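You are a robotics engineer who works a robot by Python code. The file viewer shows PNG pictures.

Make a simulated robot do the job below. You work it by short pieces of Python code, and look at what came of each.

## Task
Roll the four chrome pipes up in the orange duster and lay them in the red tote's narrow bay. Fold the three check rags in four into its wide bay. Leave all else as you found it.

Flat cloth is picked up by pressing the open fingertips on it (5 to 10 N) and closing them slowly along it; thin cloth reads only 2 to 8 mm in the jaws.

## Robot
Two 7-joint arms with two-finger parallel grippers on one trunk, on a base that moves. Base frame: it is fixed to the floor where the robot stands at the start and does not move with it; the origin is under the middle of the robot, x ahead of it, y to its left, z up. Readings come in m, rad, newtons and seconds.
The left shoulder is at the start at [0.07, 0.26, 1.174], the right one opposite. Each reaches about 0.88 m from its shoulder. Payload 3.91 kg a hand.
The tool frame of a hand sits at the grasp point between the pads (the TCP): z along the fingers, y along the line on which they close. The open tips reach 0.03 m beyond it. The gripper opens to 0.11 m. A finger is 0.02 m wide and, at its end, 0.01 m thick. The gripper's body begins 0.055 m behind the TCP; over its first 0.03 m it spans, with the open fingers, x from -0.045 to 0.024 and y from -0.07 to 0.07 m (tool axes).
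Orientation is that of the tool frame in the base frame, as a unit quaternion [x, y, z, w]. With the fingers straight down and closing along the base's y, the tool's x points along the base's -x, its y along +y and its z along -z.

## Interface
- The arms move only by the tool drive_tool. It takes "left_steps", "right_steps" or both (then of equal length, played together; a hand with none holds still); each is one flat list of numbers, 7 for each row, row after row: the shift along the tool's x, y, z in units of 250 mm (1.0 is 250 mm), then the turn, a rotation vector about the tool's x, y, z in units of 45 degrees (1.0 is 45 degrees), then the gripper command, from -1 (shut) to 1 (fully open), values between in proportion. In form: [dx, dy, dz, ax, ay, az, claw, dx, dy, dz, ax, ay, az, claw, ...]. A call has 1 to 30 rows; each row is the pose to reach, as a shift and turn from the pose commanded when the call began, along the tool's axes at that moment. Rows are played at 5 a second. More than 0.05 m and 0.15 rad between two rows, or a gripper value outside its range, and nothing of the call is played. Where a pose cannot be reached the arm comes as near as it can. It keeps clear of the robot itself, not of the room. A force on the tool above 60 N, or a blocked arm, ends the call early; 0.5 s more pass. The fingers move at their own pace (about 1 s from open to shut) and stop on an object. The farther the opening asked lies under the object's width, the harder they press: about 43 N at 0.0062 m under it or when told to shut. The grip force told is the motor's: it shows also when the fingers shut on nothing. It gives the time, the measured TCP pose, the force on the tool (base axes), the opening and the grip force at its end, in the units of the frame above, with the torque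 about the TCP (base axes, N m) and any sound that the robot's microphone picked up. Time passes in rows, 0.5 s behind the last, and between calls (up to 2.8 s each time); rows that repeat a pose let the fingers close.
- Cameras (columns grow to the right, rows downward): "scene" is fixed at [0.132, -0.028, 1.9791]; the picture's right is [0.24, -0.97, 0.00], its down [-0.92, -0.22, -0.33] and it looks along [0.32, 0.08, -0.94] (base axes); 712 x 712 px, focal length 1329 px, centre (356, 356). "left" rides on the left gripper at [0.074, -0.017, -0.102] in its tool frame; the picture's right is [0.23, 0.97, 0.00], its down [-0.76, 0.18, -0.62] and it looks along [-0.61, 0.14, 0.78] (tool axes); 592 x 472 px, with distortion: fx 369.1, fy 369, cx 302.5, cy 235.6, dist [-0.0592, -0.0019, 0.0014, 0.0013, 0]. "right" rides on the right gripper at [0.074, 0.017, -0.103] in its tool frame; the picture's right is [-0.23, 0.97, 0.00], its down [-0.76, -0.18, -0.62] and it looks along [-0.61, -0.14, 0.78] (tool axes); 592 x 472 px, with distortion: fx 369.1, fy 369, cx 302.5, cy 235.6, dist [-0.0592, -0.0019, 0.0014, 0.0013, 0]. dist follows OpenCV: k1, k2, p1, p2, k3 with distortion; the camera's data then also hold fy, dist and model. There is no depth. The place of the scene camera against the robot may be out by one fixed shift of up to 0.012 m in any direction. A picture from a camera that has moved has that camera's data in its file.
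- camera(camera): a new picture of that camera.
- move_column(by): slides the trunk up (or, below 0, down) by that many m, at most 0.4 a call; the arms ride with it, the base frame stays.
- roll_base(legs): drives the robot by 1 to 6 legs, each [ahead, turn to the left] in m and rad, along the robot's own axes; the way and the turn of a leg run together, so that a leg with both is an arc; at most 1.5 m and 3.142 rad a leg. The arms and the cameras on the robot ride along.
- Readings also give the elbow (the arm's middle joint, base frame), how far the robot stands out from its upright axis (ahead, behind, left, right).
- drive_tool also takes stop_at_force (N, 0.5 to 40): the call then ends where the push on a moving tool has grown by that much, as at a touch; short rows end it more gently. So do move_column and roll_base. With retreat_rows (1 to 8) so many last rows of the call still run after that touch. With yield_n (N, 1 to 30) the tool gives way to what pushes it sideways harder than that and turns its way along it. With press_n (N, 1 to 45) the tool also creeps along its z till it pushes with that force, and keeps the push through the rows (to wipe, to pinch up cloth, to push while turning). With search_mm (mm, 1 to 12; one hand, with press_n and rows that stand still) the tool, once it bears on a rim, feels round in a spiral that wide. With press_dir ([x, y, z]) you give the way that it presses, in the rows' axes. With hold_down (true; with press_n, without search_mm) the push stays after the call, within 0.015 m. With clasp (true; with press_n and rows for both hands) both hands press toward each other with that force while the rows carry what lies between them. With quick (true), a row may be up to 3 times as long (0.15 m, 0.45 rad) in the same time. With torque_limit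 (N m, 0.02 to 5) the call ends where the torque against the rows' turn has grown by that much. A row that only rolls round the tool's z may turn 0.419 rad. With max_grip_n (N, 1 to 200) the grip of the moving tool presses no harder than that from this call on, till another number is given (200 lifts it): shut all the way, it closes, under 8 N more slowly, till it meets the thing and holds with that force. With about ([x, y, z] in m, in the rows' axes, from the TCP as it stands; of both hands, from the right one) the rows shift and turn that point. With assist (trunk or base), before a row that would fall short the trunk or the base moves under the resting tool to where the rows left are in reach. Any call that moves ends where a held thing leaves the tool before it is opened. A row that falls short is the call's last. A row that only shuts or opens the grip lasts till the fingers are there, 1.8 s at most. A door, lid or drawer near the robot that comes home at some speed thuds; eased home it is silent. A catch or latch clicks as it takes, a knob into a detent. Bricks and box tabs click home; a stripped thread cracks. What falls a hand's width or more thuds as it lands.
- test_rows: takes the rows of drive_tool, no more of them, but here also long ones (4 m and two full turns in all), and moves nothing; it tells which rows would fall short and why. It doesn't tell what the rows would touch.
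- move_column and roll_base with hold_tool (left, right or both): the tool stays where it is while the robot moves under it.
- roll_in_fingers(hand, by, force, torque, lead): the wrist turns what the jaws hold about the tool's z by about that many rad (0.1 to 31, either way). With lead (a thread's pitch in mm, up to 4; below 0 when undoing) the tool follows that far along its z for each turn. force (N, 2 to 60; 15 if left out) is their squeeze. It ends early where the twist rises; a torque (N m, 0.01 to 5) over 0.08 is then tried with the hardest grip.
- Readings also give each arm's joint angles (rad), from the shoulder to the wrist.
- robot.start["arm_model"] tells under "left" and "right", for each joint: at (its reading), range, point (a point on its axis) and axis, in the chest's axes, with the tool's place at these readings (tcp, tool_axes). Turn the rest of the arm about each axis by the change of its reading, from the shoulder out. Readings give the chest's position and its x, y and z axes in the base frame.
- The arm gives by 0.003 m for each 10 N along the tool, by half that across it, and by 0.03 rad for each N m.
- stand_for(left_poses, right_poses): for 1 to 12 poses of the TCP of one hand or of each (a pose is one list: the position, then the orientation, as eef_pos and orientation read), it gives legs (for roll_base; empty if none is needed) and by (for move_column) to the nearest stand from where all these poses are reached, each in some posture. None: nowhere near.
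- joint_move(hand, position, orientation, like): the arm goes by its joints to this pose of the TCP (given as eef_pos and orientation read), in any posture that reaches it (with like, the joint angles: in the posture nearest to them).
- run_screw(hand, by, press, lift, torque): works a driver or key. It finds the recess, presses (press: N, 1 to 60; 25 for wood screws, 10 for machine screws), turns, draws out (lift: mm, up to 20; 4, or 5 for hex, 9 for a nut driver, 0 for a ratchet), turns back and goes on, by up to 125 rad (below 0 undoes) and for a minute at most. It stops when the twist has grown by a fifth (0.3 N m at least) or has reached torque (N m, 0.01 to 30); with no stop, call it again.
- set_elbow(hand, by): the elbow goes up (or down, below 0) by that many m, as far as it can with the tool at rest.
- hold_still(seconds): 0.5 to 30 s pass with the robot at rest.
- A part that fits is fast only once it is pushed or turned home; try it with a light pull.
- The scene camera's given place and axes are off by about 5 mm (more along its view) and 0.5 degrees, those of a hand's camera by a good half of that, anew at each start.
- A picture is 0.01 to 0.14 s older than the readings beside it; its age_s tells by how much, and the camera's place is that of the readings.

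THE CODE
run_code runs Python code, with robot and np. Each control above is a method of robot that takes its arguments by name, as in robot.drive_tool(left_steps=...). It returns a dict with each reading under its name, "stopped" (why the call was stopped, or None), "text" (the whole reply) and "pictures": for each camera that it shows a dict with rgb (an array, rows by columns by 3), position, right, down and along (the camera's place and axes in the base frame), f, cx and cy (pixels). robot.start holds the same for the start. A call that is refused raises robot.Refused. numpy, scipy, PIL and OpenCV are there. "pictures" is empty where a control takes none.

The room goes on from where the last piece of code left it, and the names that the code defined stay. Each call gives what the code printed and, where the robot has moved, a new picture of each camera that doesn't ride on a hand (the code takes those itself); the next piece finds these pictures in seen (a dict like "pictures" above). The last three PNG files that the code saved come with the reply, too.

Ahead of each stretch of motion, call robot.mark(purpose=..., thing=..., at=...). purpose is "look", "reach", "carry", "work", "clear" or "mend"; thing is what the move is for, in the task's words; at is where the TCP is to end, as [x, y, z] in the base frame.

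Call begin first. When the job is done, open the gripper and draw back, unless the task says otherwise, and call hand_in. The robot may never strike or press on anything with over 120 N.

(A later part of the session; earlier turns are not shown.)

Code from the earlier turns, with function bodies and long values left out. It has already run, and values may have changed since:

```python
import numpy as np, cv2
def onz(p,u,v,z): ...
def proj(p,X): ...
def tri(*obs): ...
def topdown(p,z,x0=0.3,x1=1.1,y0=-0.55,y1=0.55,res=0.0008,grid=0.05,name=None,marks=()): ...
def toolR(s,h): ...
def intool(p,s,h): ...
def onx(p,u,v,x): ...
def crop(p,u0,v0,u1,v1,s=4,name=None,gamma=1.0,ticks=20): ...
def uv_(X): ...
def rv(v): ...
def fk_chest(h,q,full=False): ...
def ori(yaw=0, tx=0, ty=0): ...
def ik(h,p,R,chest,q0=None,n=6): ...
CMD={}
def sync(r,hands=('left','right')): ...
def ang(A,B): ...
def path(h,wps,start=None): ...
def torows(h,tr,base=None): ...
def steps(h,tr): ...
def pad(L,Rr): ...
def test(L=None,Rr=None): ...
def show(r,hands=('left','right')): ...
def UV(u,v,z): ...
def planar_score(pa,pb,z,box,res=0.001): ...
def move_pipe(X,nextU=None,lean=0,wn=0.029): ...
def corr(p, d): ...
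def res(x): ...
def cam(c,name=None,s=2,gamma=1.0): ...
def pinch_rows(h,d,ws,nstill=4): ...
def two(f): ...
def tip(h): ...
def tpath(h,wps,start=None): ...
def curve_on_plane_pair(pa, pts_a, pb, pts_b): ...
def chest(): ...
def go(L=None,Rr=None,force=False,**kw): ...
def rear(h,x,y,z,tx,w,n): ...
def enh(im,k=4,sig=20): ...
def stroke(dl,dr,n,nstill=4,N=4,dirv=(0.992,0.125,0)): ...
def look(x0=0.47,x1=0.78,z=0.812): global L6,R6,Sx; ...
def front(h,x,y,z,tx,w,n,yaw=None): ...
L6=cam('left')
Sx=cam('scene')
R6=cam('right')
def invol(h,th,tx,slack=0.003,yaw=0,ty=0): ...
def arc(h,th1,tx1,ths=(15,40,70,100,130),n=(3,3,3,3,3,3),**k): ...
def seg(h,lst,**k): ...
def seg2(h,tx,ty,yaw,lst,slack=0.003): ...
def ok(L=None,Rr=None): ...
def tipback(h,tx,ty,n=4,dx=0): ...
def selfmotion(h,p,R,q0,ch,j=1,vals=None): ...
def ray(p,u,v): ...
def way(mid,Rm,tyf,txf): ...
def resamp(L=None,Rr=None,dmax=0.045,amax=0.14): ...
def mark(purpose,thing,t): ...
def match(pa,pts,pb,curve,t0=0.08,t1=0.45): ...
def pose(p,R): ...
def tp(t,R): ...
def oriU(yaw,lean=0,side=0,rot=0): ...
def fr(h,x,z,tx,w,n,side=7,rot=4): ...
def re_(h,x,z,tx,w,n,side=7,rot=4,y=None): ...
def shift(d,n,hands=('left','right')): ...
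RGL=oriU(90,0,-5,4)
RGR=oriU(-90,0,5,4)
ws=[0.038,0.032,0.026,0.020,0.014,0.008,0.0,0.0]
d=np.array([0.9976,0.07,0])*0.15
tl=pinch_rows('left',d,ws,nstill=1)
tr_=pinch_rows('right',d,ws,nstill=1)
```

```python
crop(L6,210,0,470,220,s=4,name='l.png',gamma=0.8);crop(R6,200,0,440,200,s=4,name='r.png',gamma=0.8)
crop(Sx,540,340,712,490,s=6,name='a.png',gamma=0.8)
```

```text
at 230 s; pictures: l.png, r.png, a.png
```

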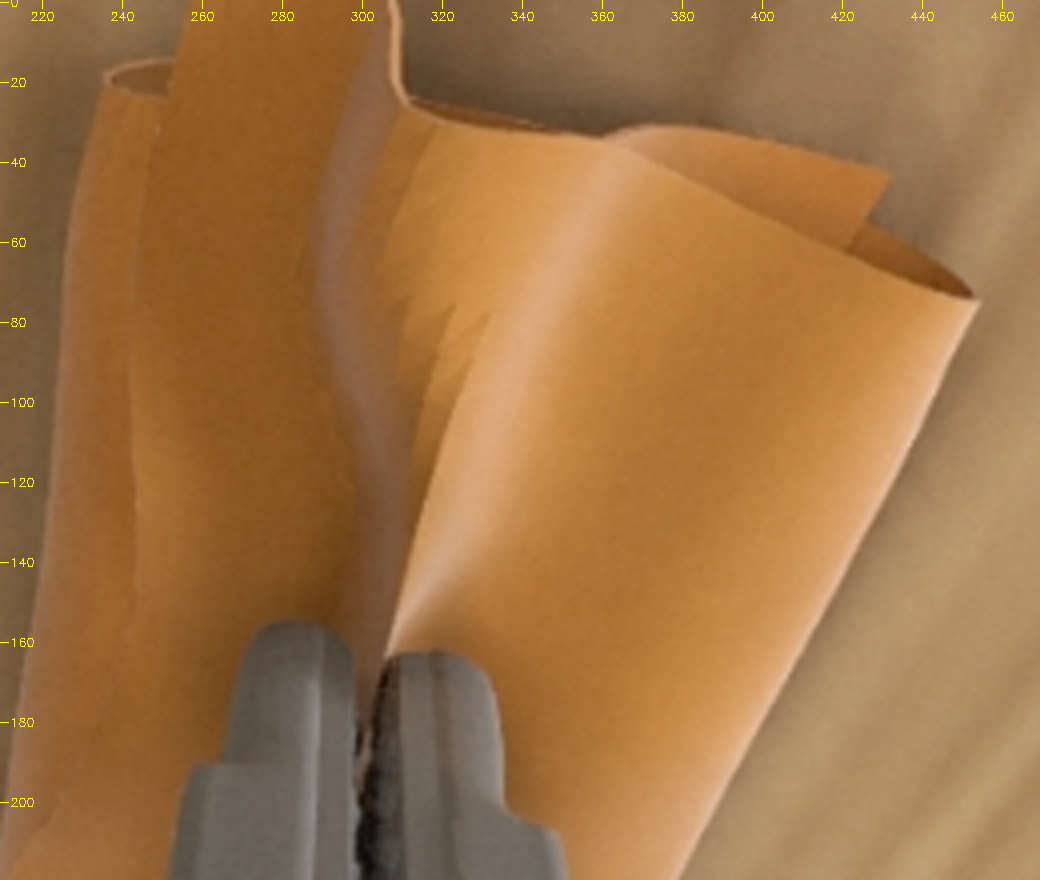

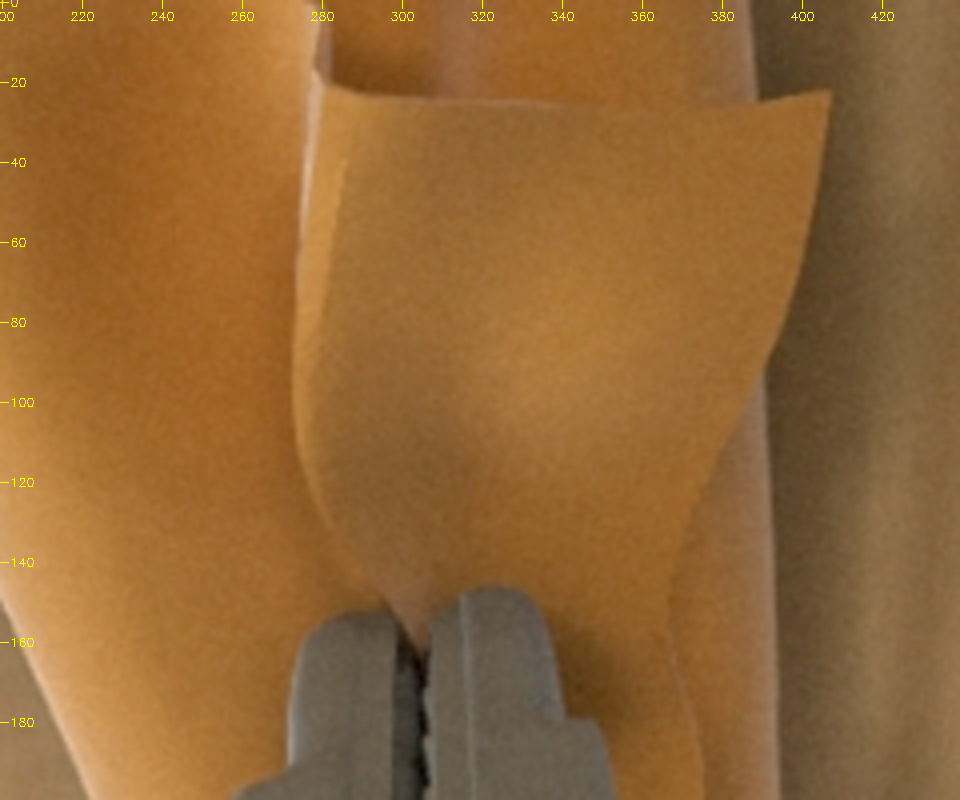

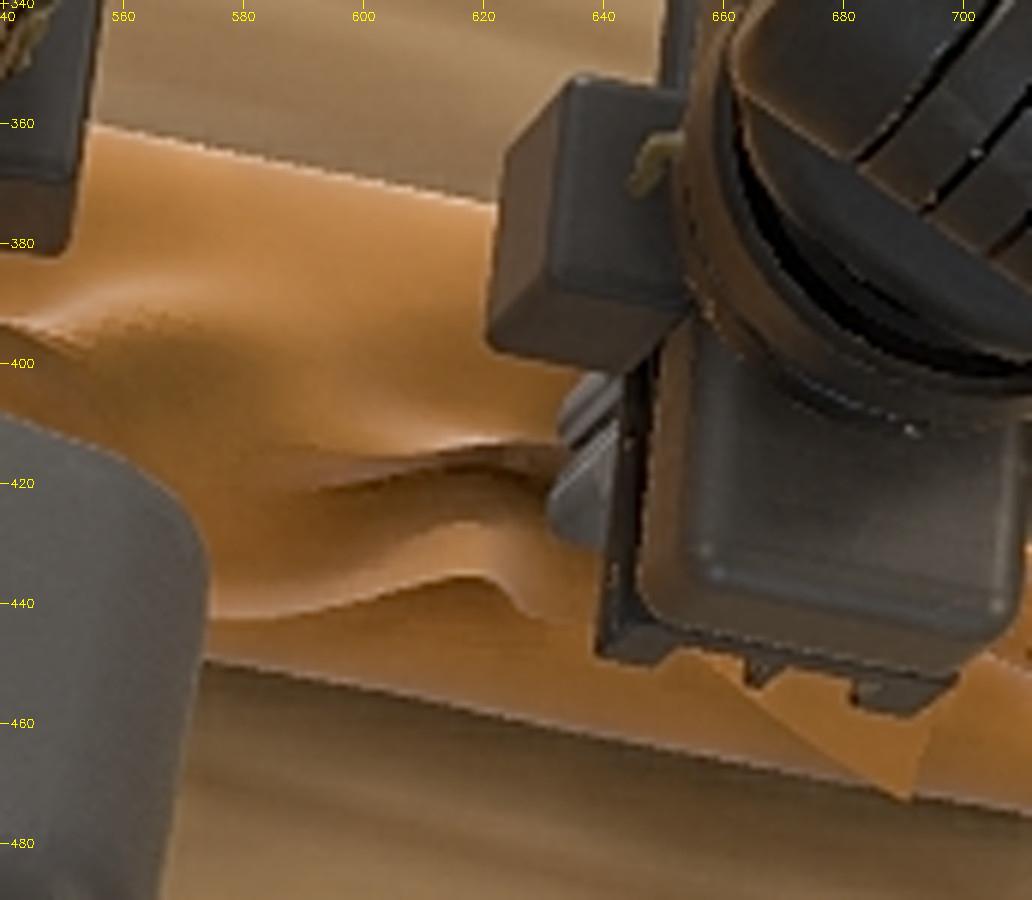

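```python
for h in('left','right'): CMD[h][0]=CMD[h][0]-np.array([0,0,0.002]);CMD[h][2]=0.0
tl,tr_=shift([0,0,0.027],5)
mark('carry','rolled duster with the pipes',tl)
r=go(tl,tr_);look(x0=0.46,x1=0.66)
```

```text
t 231.3 stopped: None | ["left joints allow a turn about the tool's z of: [5.061, -1.396]", "right joints allow a turn about the tool's z of: [1.92, -4.363]"]
  left [ 0.536 -0.06   0.874] err [ 0.001  0.    -0.001] 0.002 F [-1.0, -0.1, -1.2] w 0.0025 42.8 q [1.374, -0.021, -2.005, 1.625, -1.063, -0.243, 1.796]
  right [ 0.542 -0.198  0.874] err [ 0.001 -0.    -0.001] 0.003 F [0.4, -0.1, -0.3] w 0.0018 43.2 q [1.328, 0.41, -1.908, 1.796, -1.108, -0.281, 1.164]
at 232 s; pictures: scene, l.png, r.png, a.png
```

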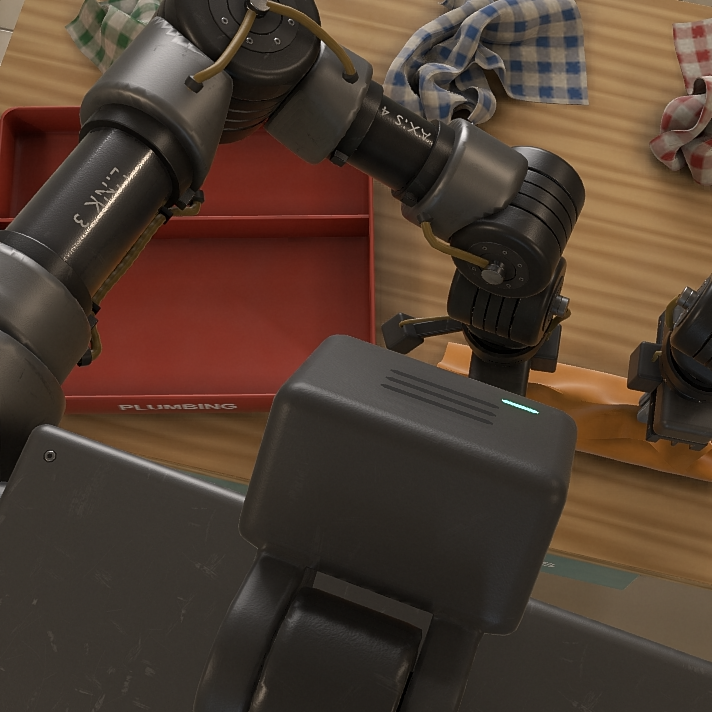

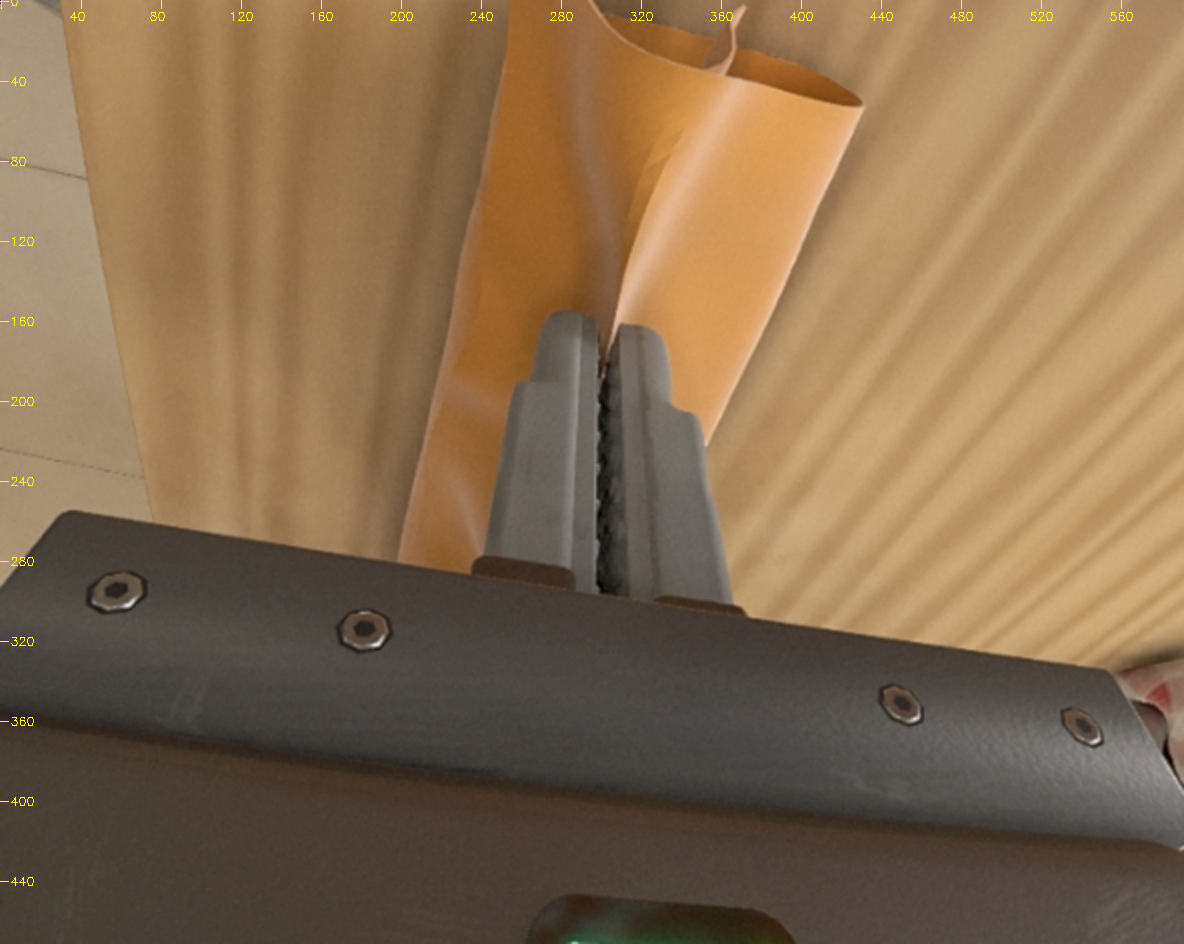

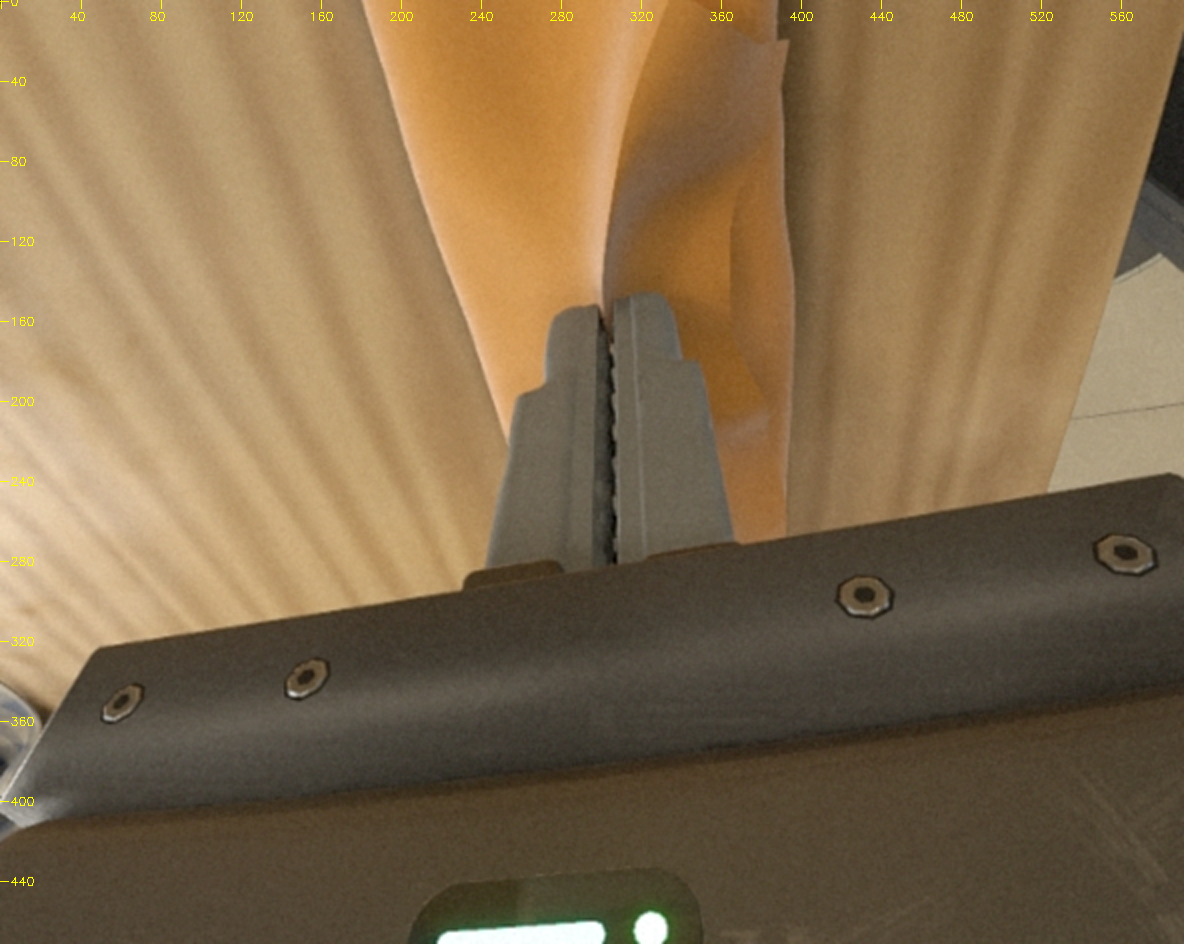

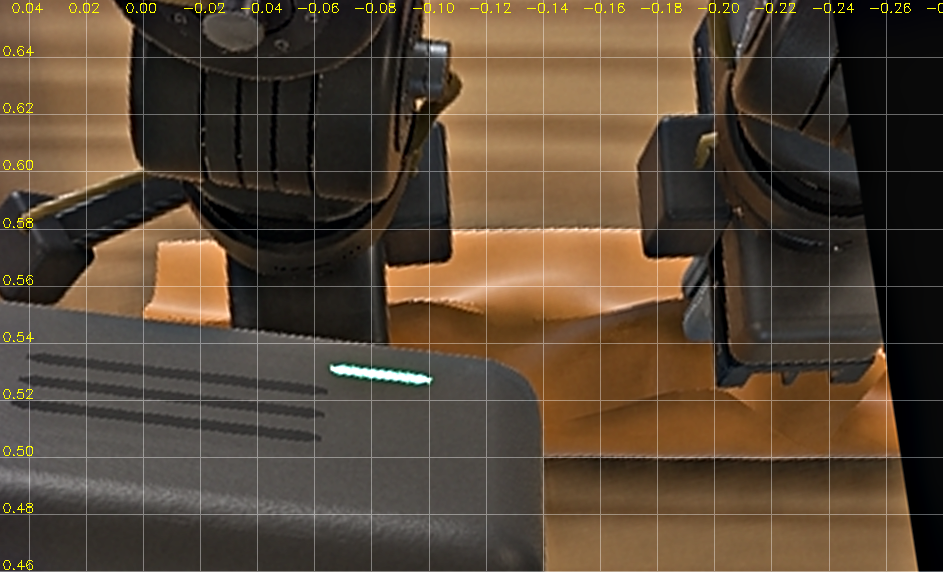

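```python
tr_=tpath('right',[((0.558,-0.194,0.840),RGR,0.0,2),((0.570,-0.193,0.830),RGR,0.0,2)])
tr_+=tpath('right',[((0.567,-0.193,0.831),RGR,0.012,2),((0.548,-0.194,0.836),RGR,0.042,3),((0.538,-0.194,0.8265),RGR,0.042,3)],start=tr_[-1])
mark('mend','rolled duster with the pipes',tr_)
r=go(None,tr_);look(x0=0.46,x1=0.66)
```

```text
t 234.3 stopped: None | ["right joints allow a turn about the tool's z of: [1.92, -4.363]"]
  right [ 0.539 -0.197  0.855] err [ 0.001 -0.001 -0.001] 0.007 F [-0.3, 0.1, -0.3] w 0.0423 0.2 q [1.285, 0.407, -1.908, 1.754, -1.086, -0.297, 1.124]
at 234 s; pictures: scene, l.png, r.png, a.png
```

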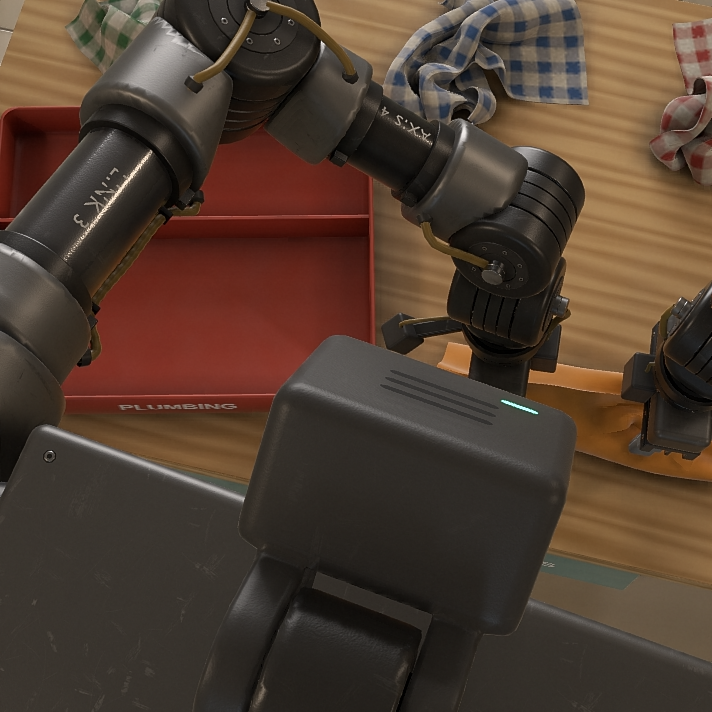

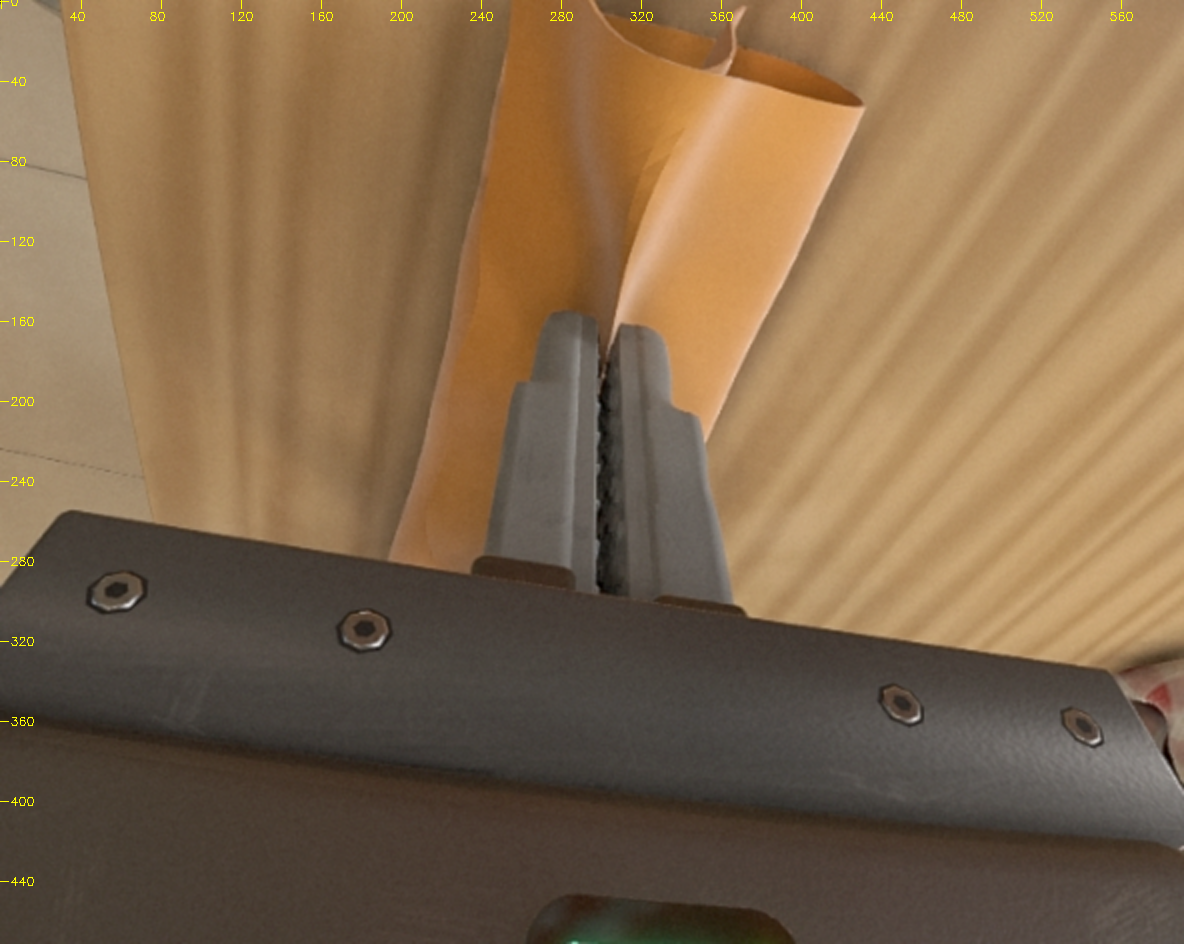

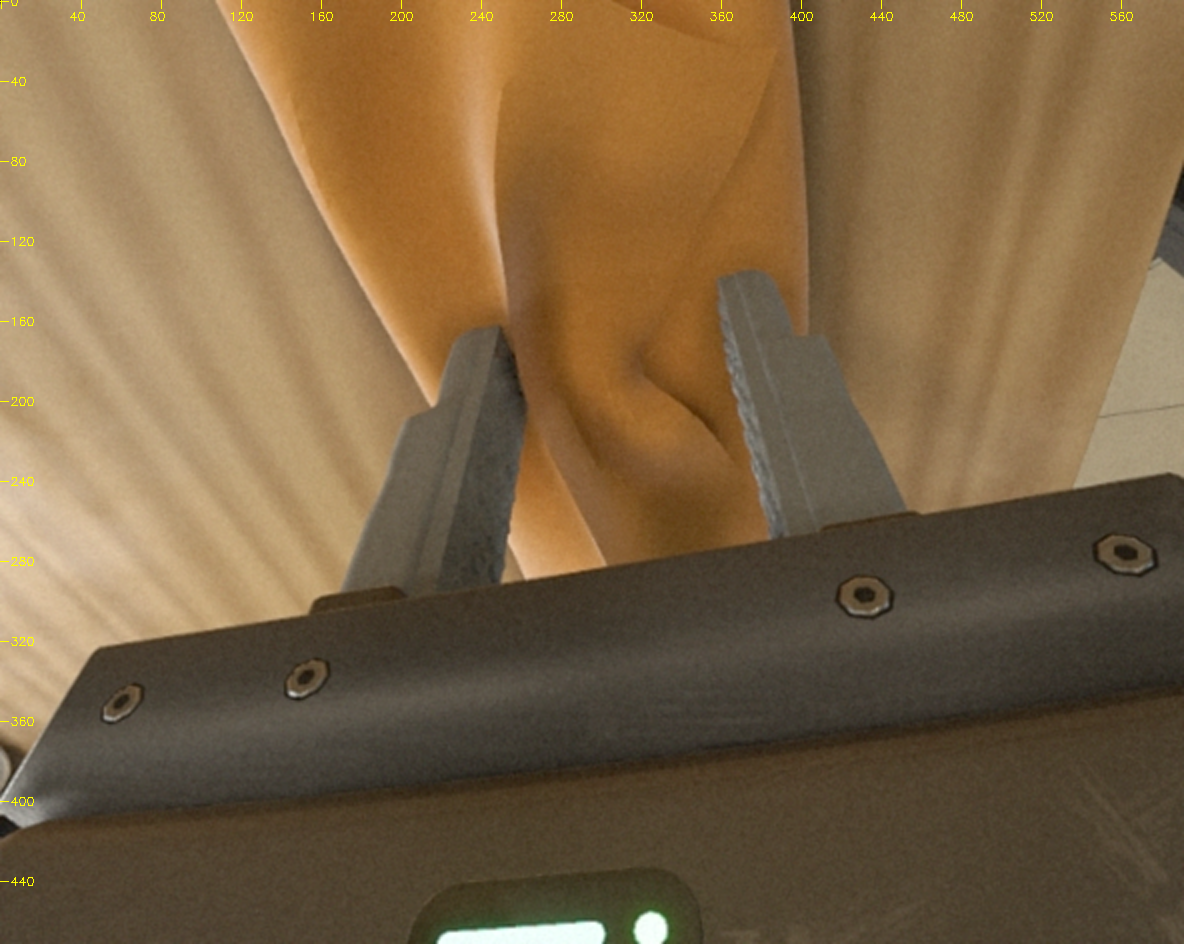

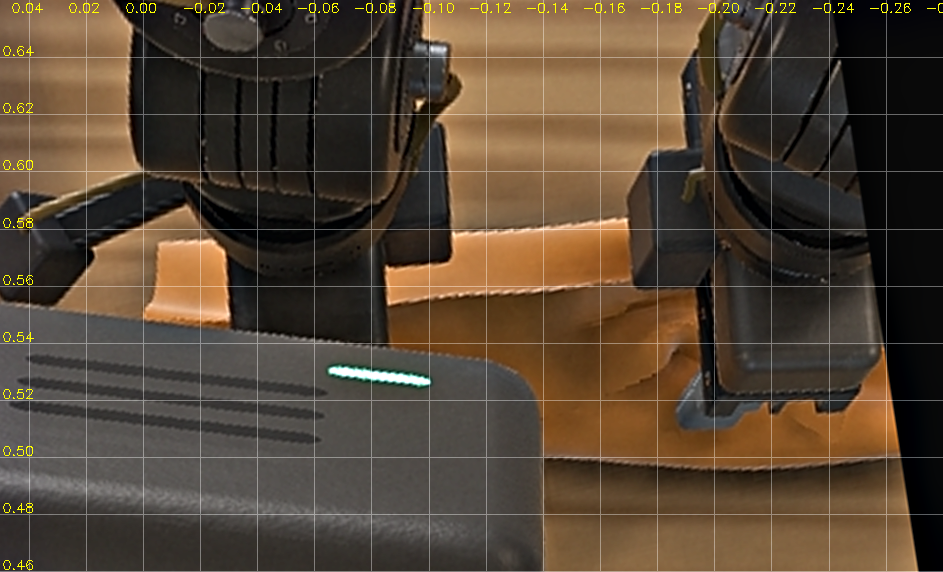

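```python
Y=-0.194
tr_=tpath('right',[re_('right',0.5175,0.8203,5,0.042,2,side=5,y=Y),re_('right',0.503,0.8198,5,0.056,3,side=5,y=Y),re_('right',0.503,0.8212,0,0.056,1,side=5,y=Y)])
mark('mend','rolled duster with the pipes',tr_)
r=go(None,tr_)
R6=cam('right','l.png',gamma=0.8)
ws=[0.05,0.044,0.038,0.032,0.026,0.020,0.014,0.008,0.0,0.0]
tr_=pinch_rows('right',np.array([0.9976,0.07,0])*0.28,ws,nstill=2)
r=go(None,tr_,press_n=7);R6=cam('right','r.png',gamma=0.8);Sx=cam('scene');crop(Sx,540,340,712,490,s=6,name='a.png',gamma=0.8)
```

```text
t 235.9 stopped: None | ["right joints allow a turn about the tool's z of: [1.92, -4.363]"]
  right [ 0.532 -0.197  0.851] err [ 0.001 -0.001 -0.   ] 0.004 F [-0.1, 0.3, 0.9] w 0.0562 0.1 q [1.281, 0.41, -1.929, 1.775, -1.066, -0.316, 1.136]
t 240.6 stopped: None | ["right joints allow a turn about the tool's z of: [1.92, -4.363]"]
  right [ 0.539 -0.195  0.851] err [ 0.001  0.001 -0.   ] 0.009 F [1.0, -0.7, 6.7] w 0.0029 43.1 q [1.283, 0.394, -1.923, 1.74, -1.073, -0.297, 1.117]
at 241 s; pictures: scene, l.png, r.png, a.png
```

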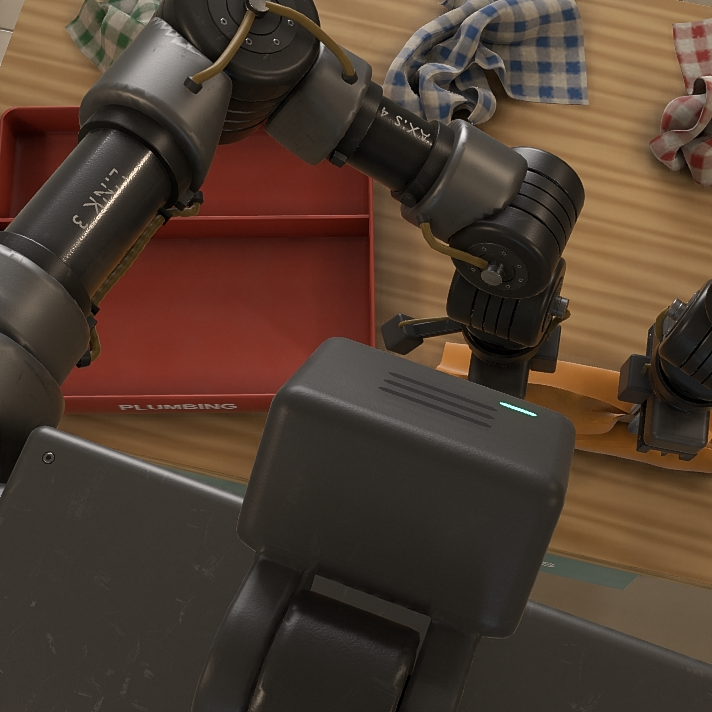

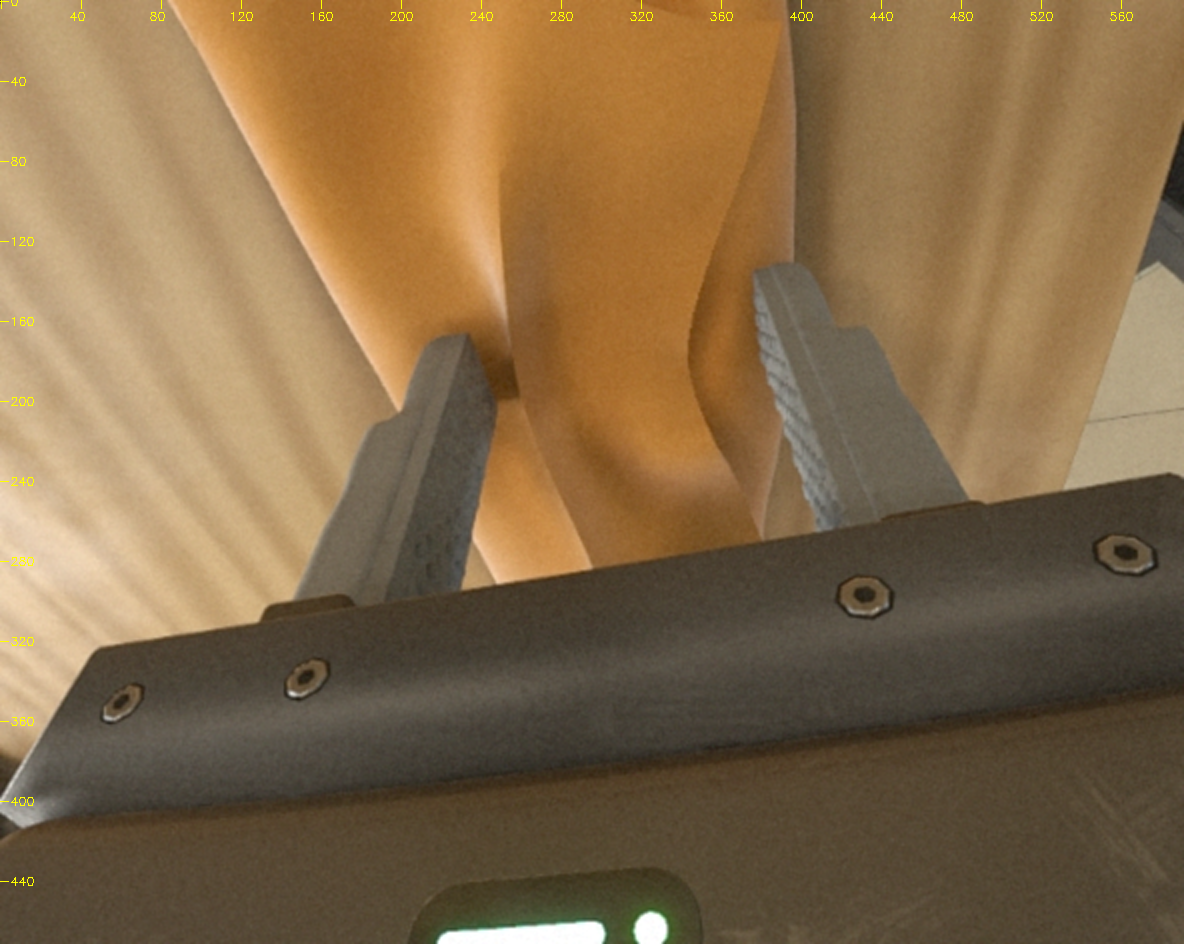

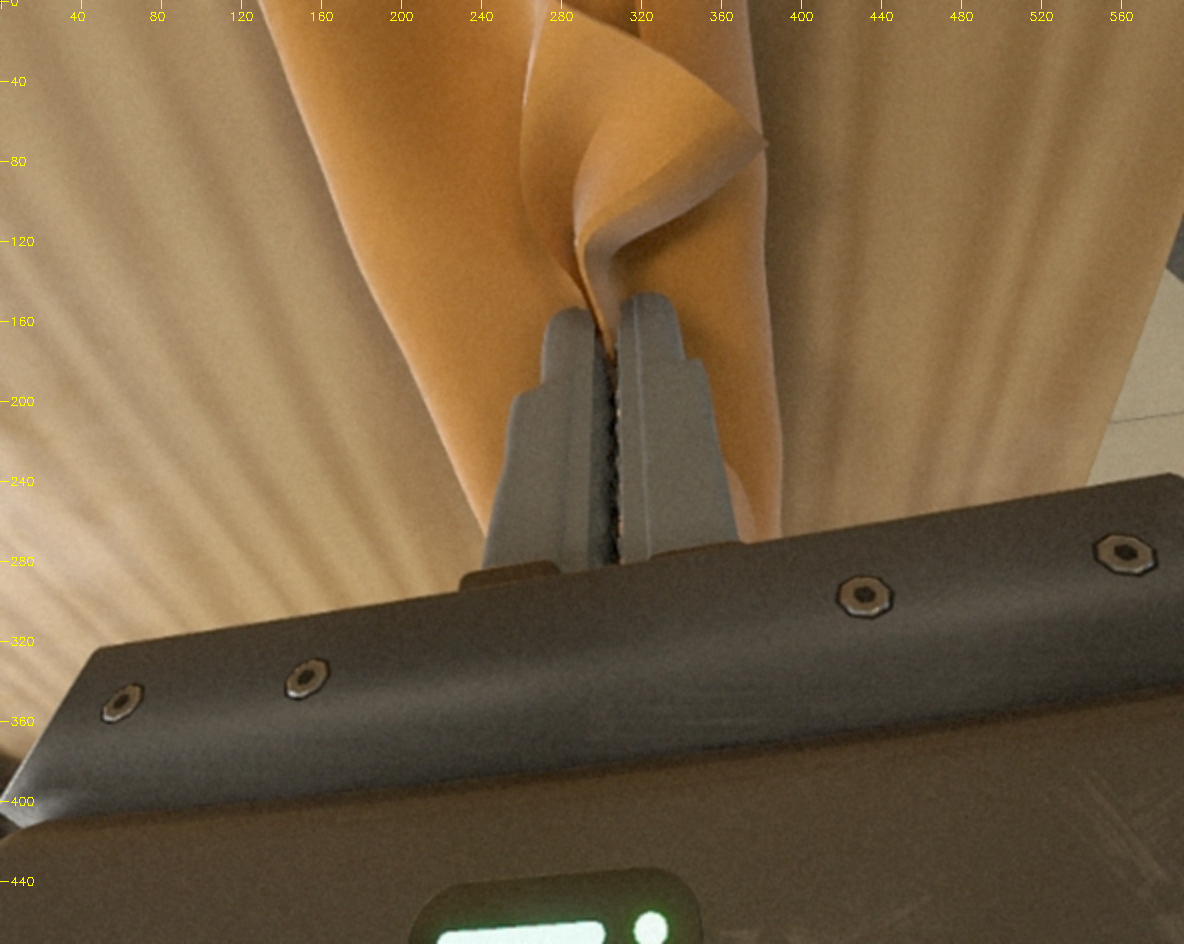

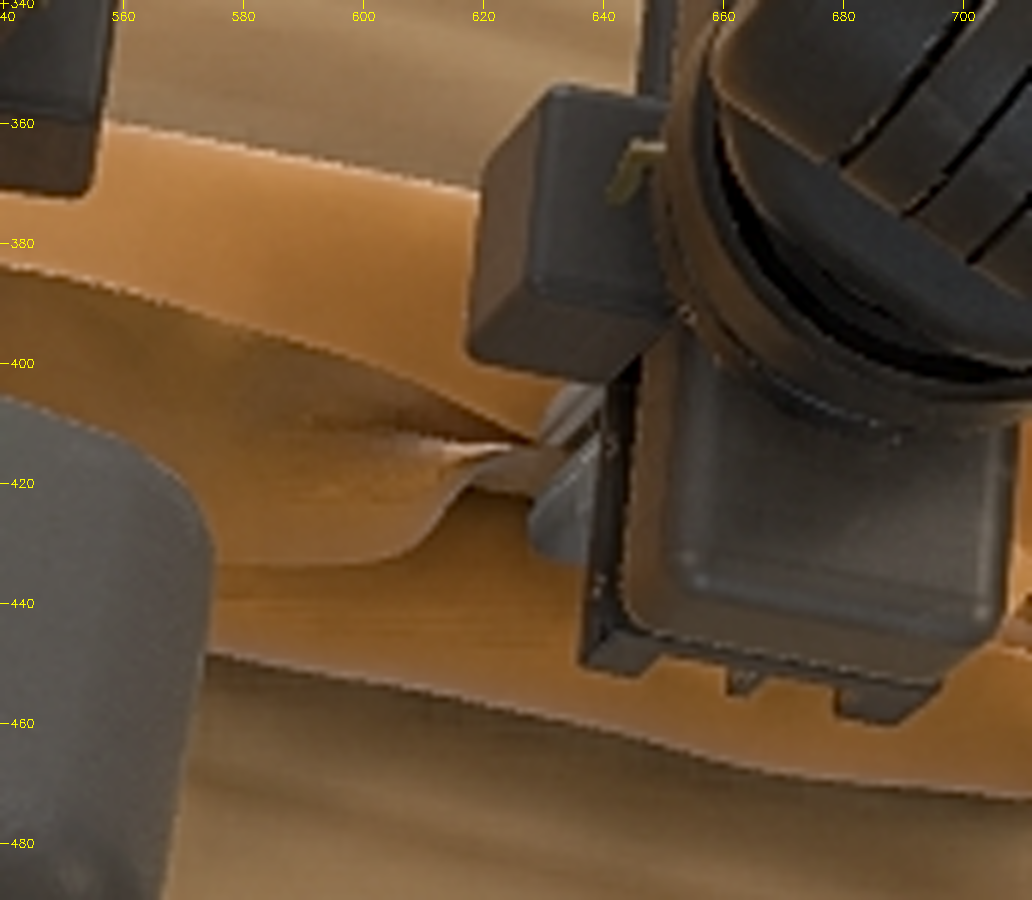

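```python
CMD['right'][0]=CMD['right'][0]-np.array([0,0,0.002]);CMD['right'][2]=0.0
tr_=path('right',[((0.543,-0.1965,0.876),RGR,0.0,5)])
mark('carry','rolled duster with the pipes',tr_)
r=go(None,tr_);print(r['left_contact_force']);look(x0=0.46,x1=0.66)
```

```text
t 242.1 stopped: None | ["right joints allow a turn about the tool's z of: [1.92, -4.363]"]
  right [ 0.543 -0.197  0.875] err [-0.    -0.001 -0.001] 0.007 F [-0.3, 0.0, -1.6] w 0.0029 42.8 q [1.323, 0.414, -1.897, 1.796, -1.114, -0.283, 1.166]
[-0.9, 0.0, -0.5]
at 242 s; pictures: scene, l.png, r.png, a.png
```

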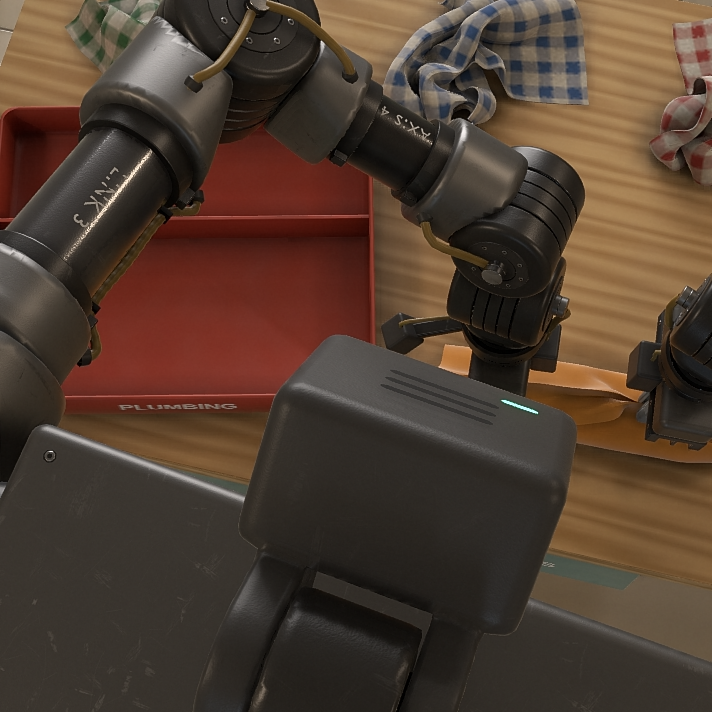

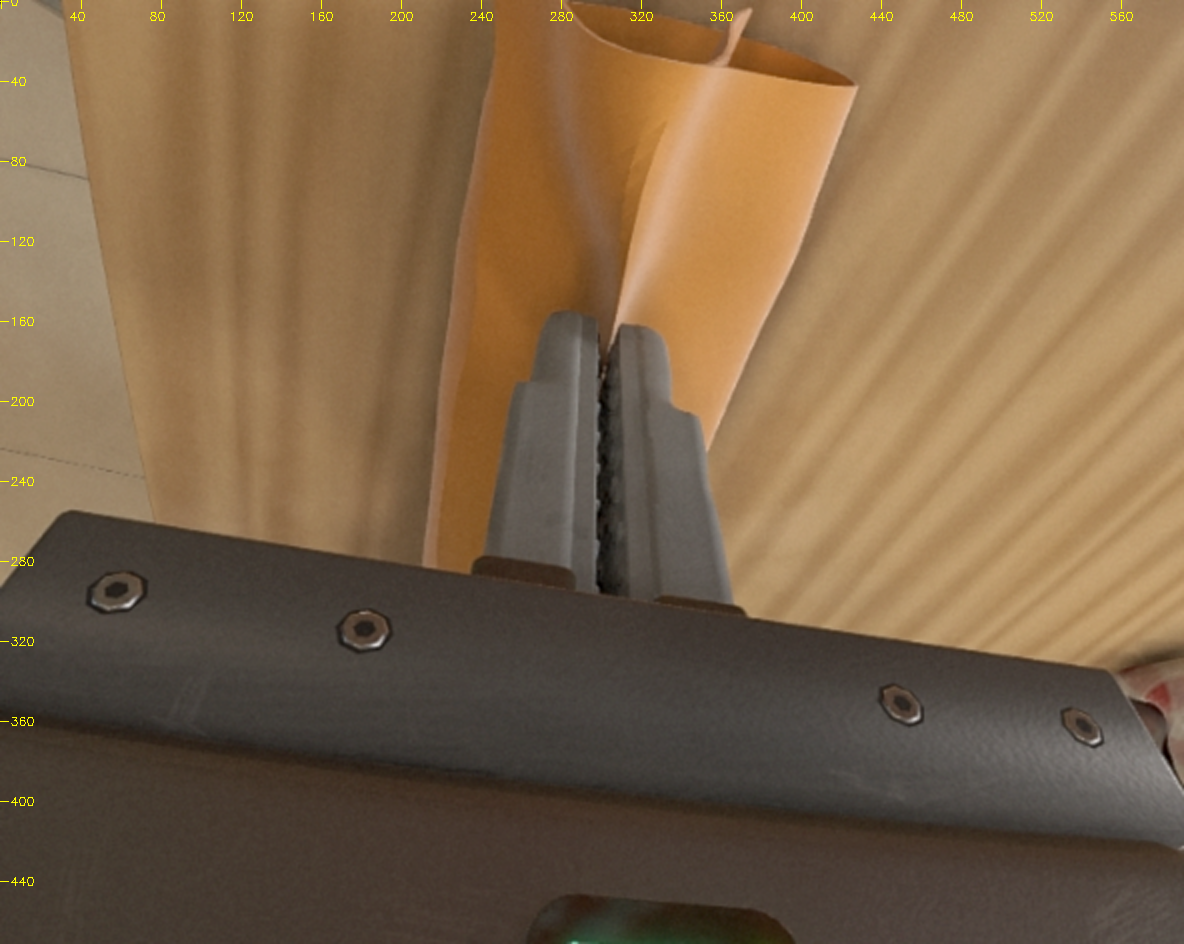

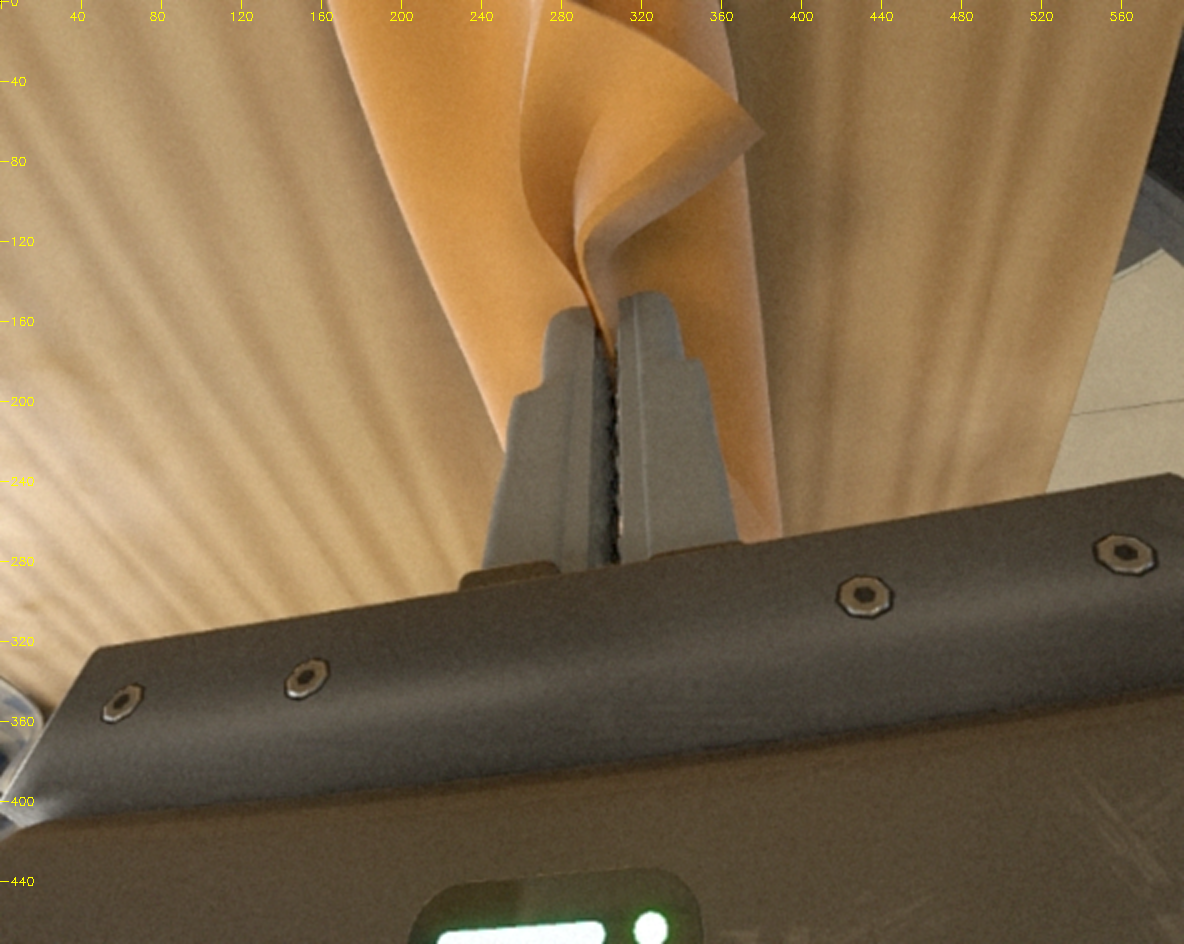

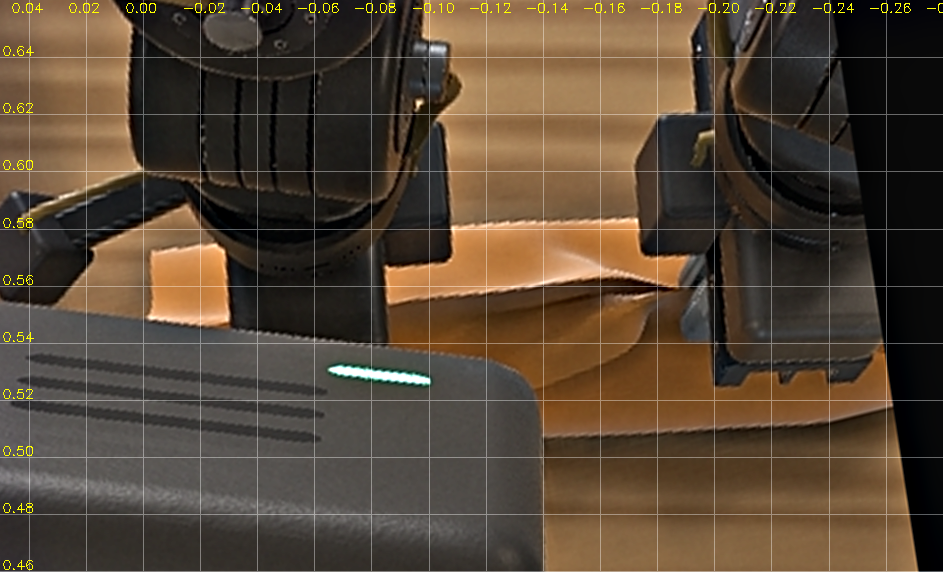

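```python
tl,tr_=shift([0,0,0.035],5)
mark('carry','rolled duster with the pipes',tl)
r=go(tl,tr_);look(x0=0.46,x1=0.66,z=0.83)
```

```text
t 243.9 stopped: None | ["left joints allow a turn about the tool's z of: [5.061, -1.222]", "right joints allow a turn about the tool's z of: [1.745, -4.363]"]
  left [ 0.536 -0.06   0.909] err [ 0.001  0.    -0.001] 0.003 F [-0.4, -0.3, -2.0] w 0.0025 43.0 q [1.433, -0.009, -1.955, 1.7, -1.121, -0.213, 1.859]
  right [ 0.543 -0.198  0.909] err [-0.    -0.002 -0.002] 0.005 F [-0.3, 0.2, -2.5] w 0.0029 43.4 q [1.384, 0.428, -1.864, 1.871, -1.175, -0.244, 1.232]
at 246 s; pictures: scene, l.png, r.png, a.png
```

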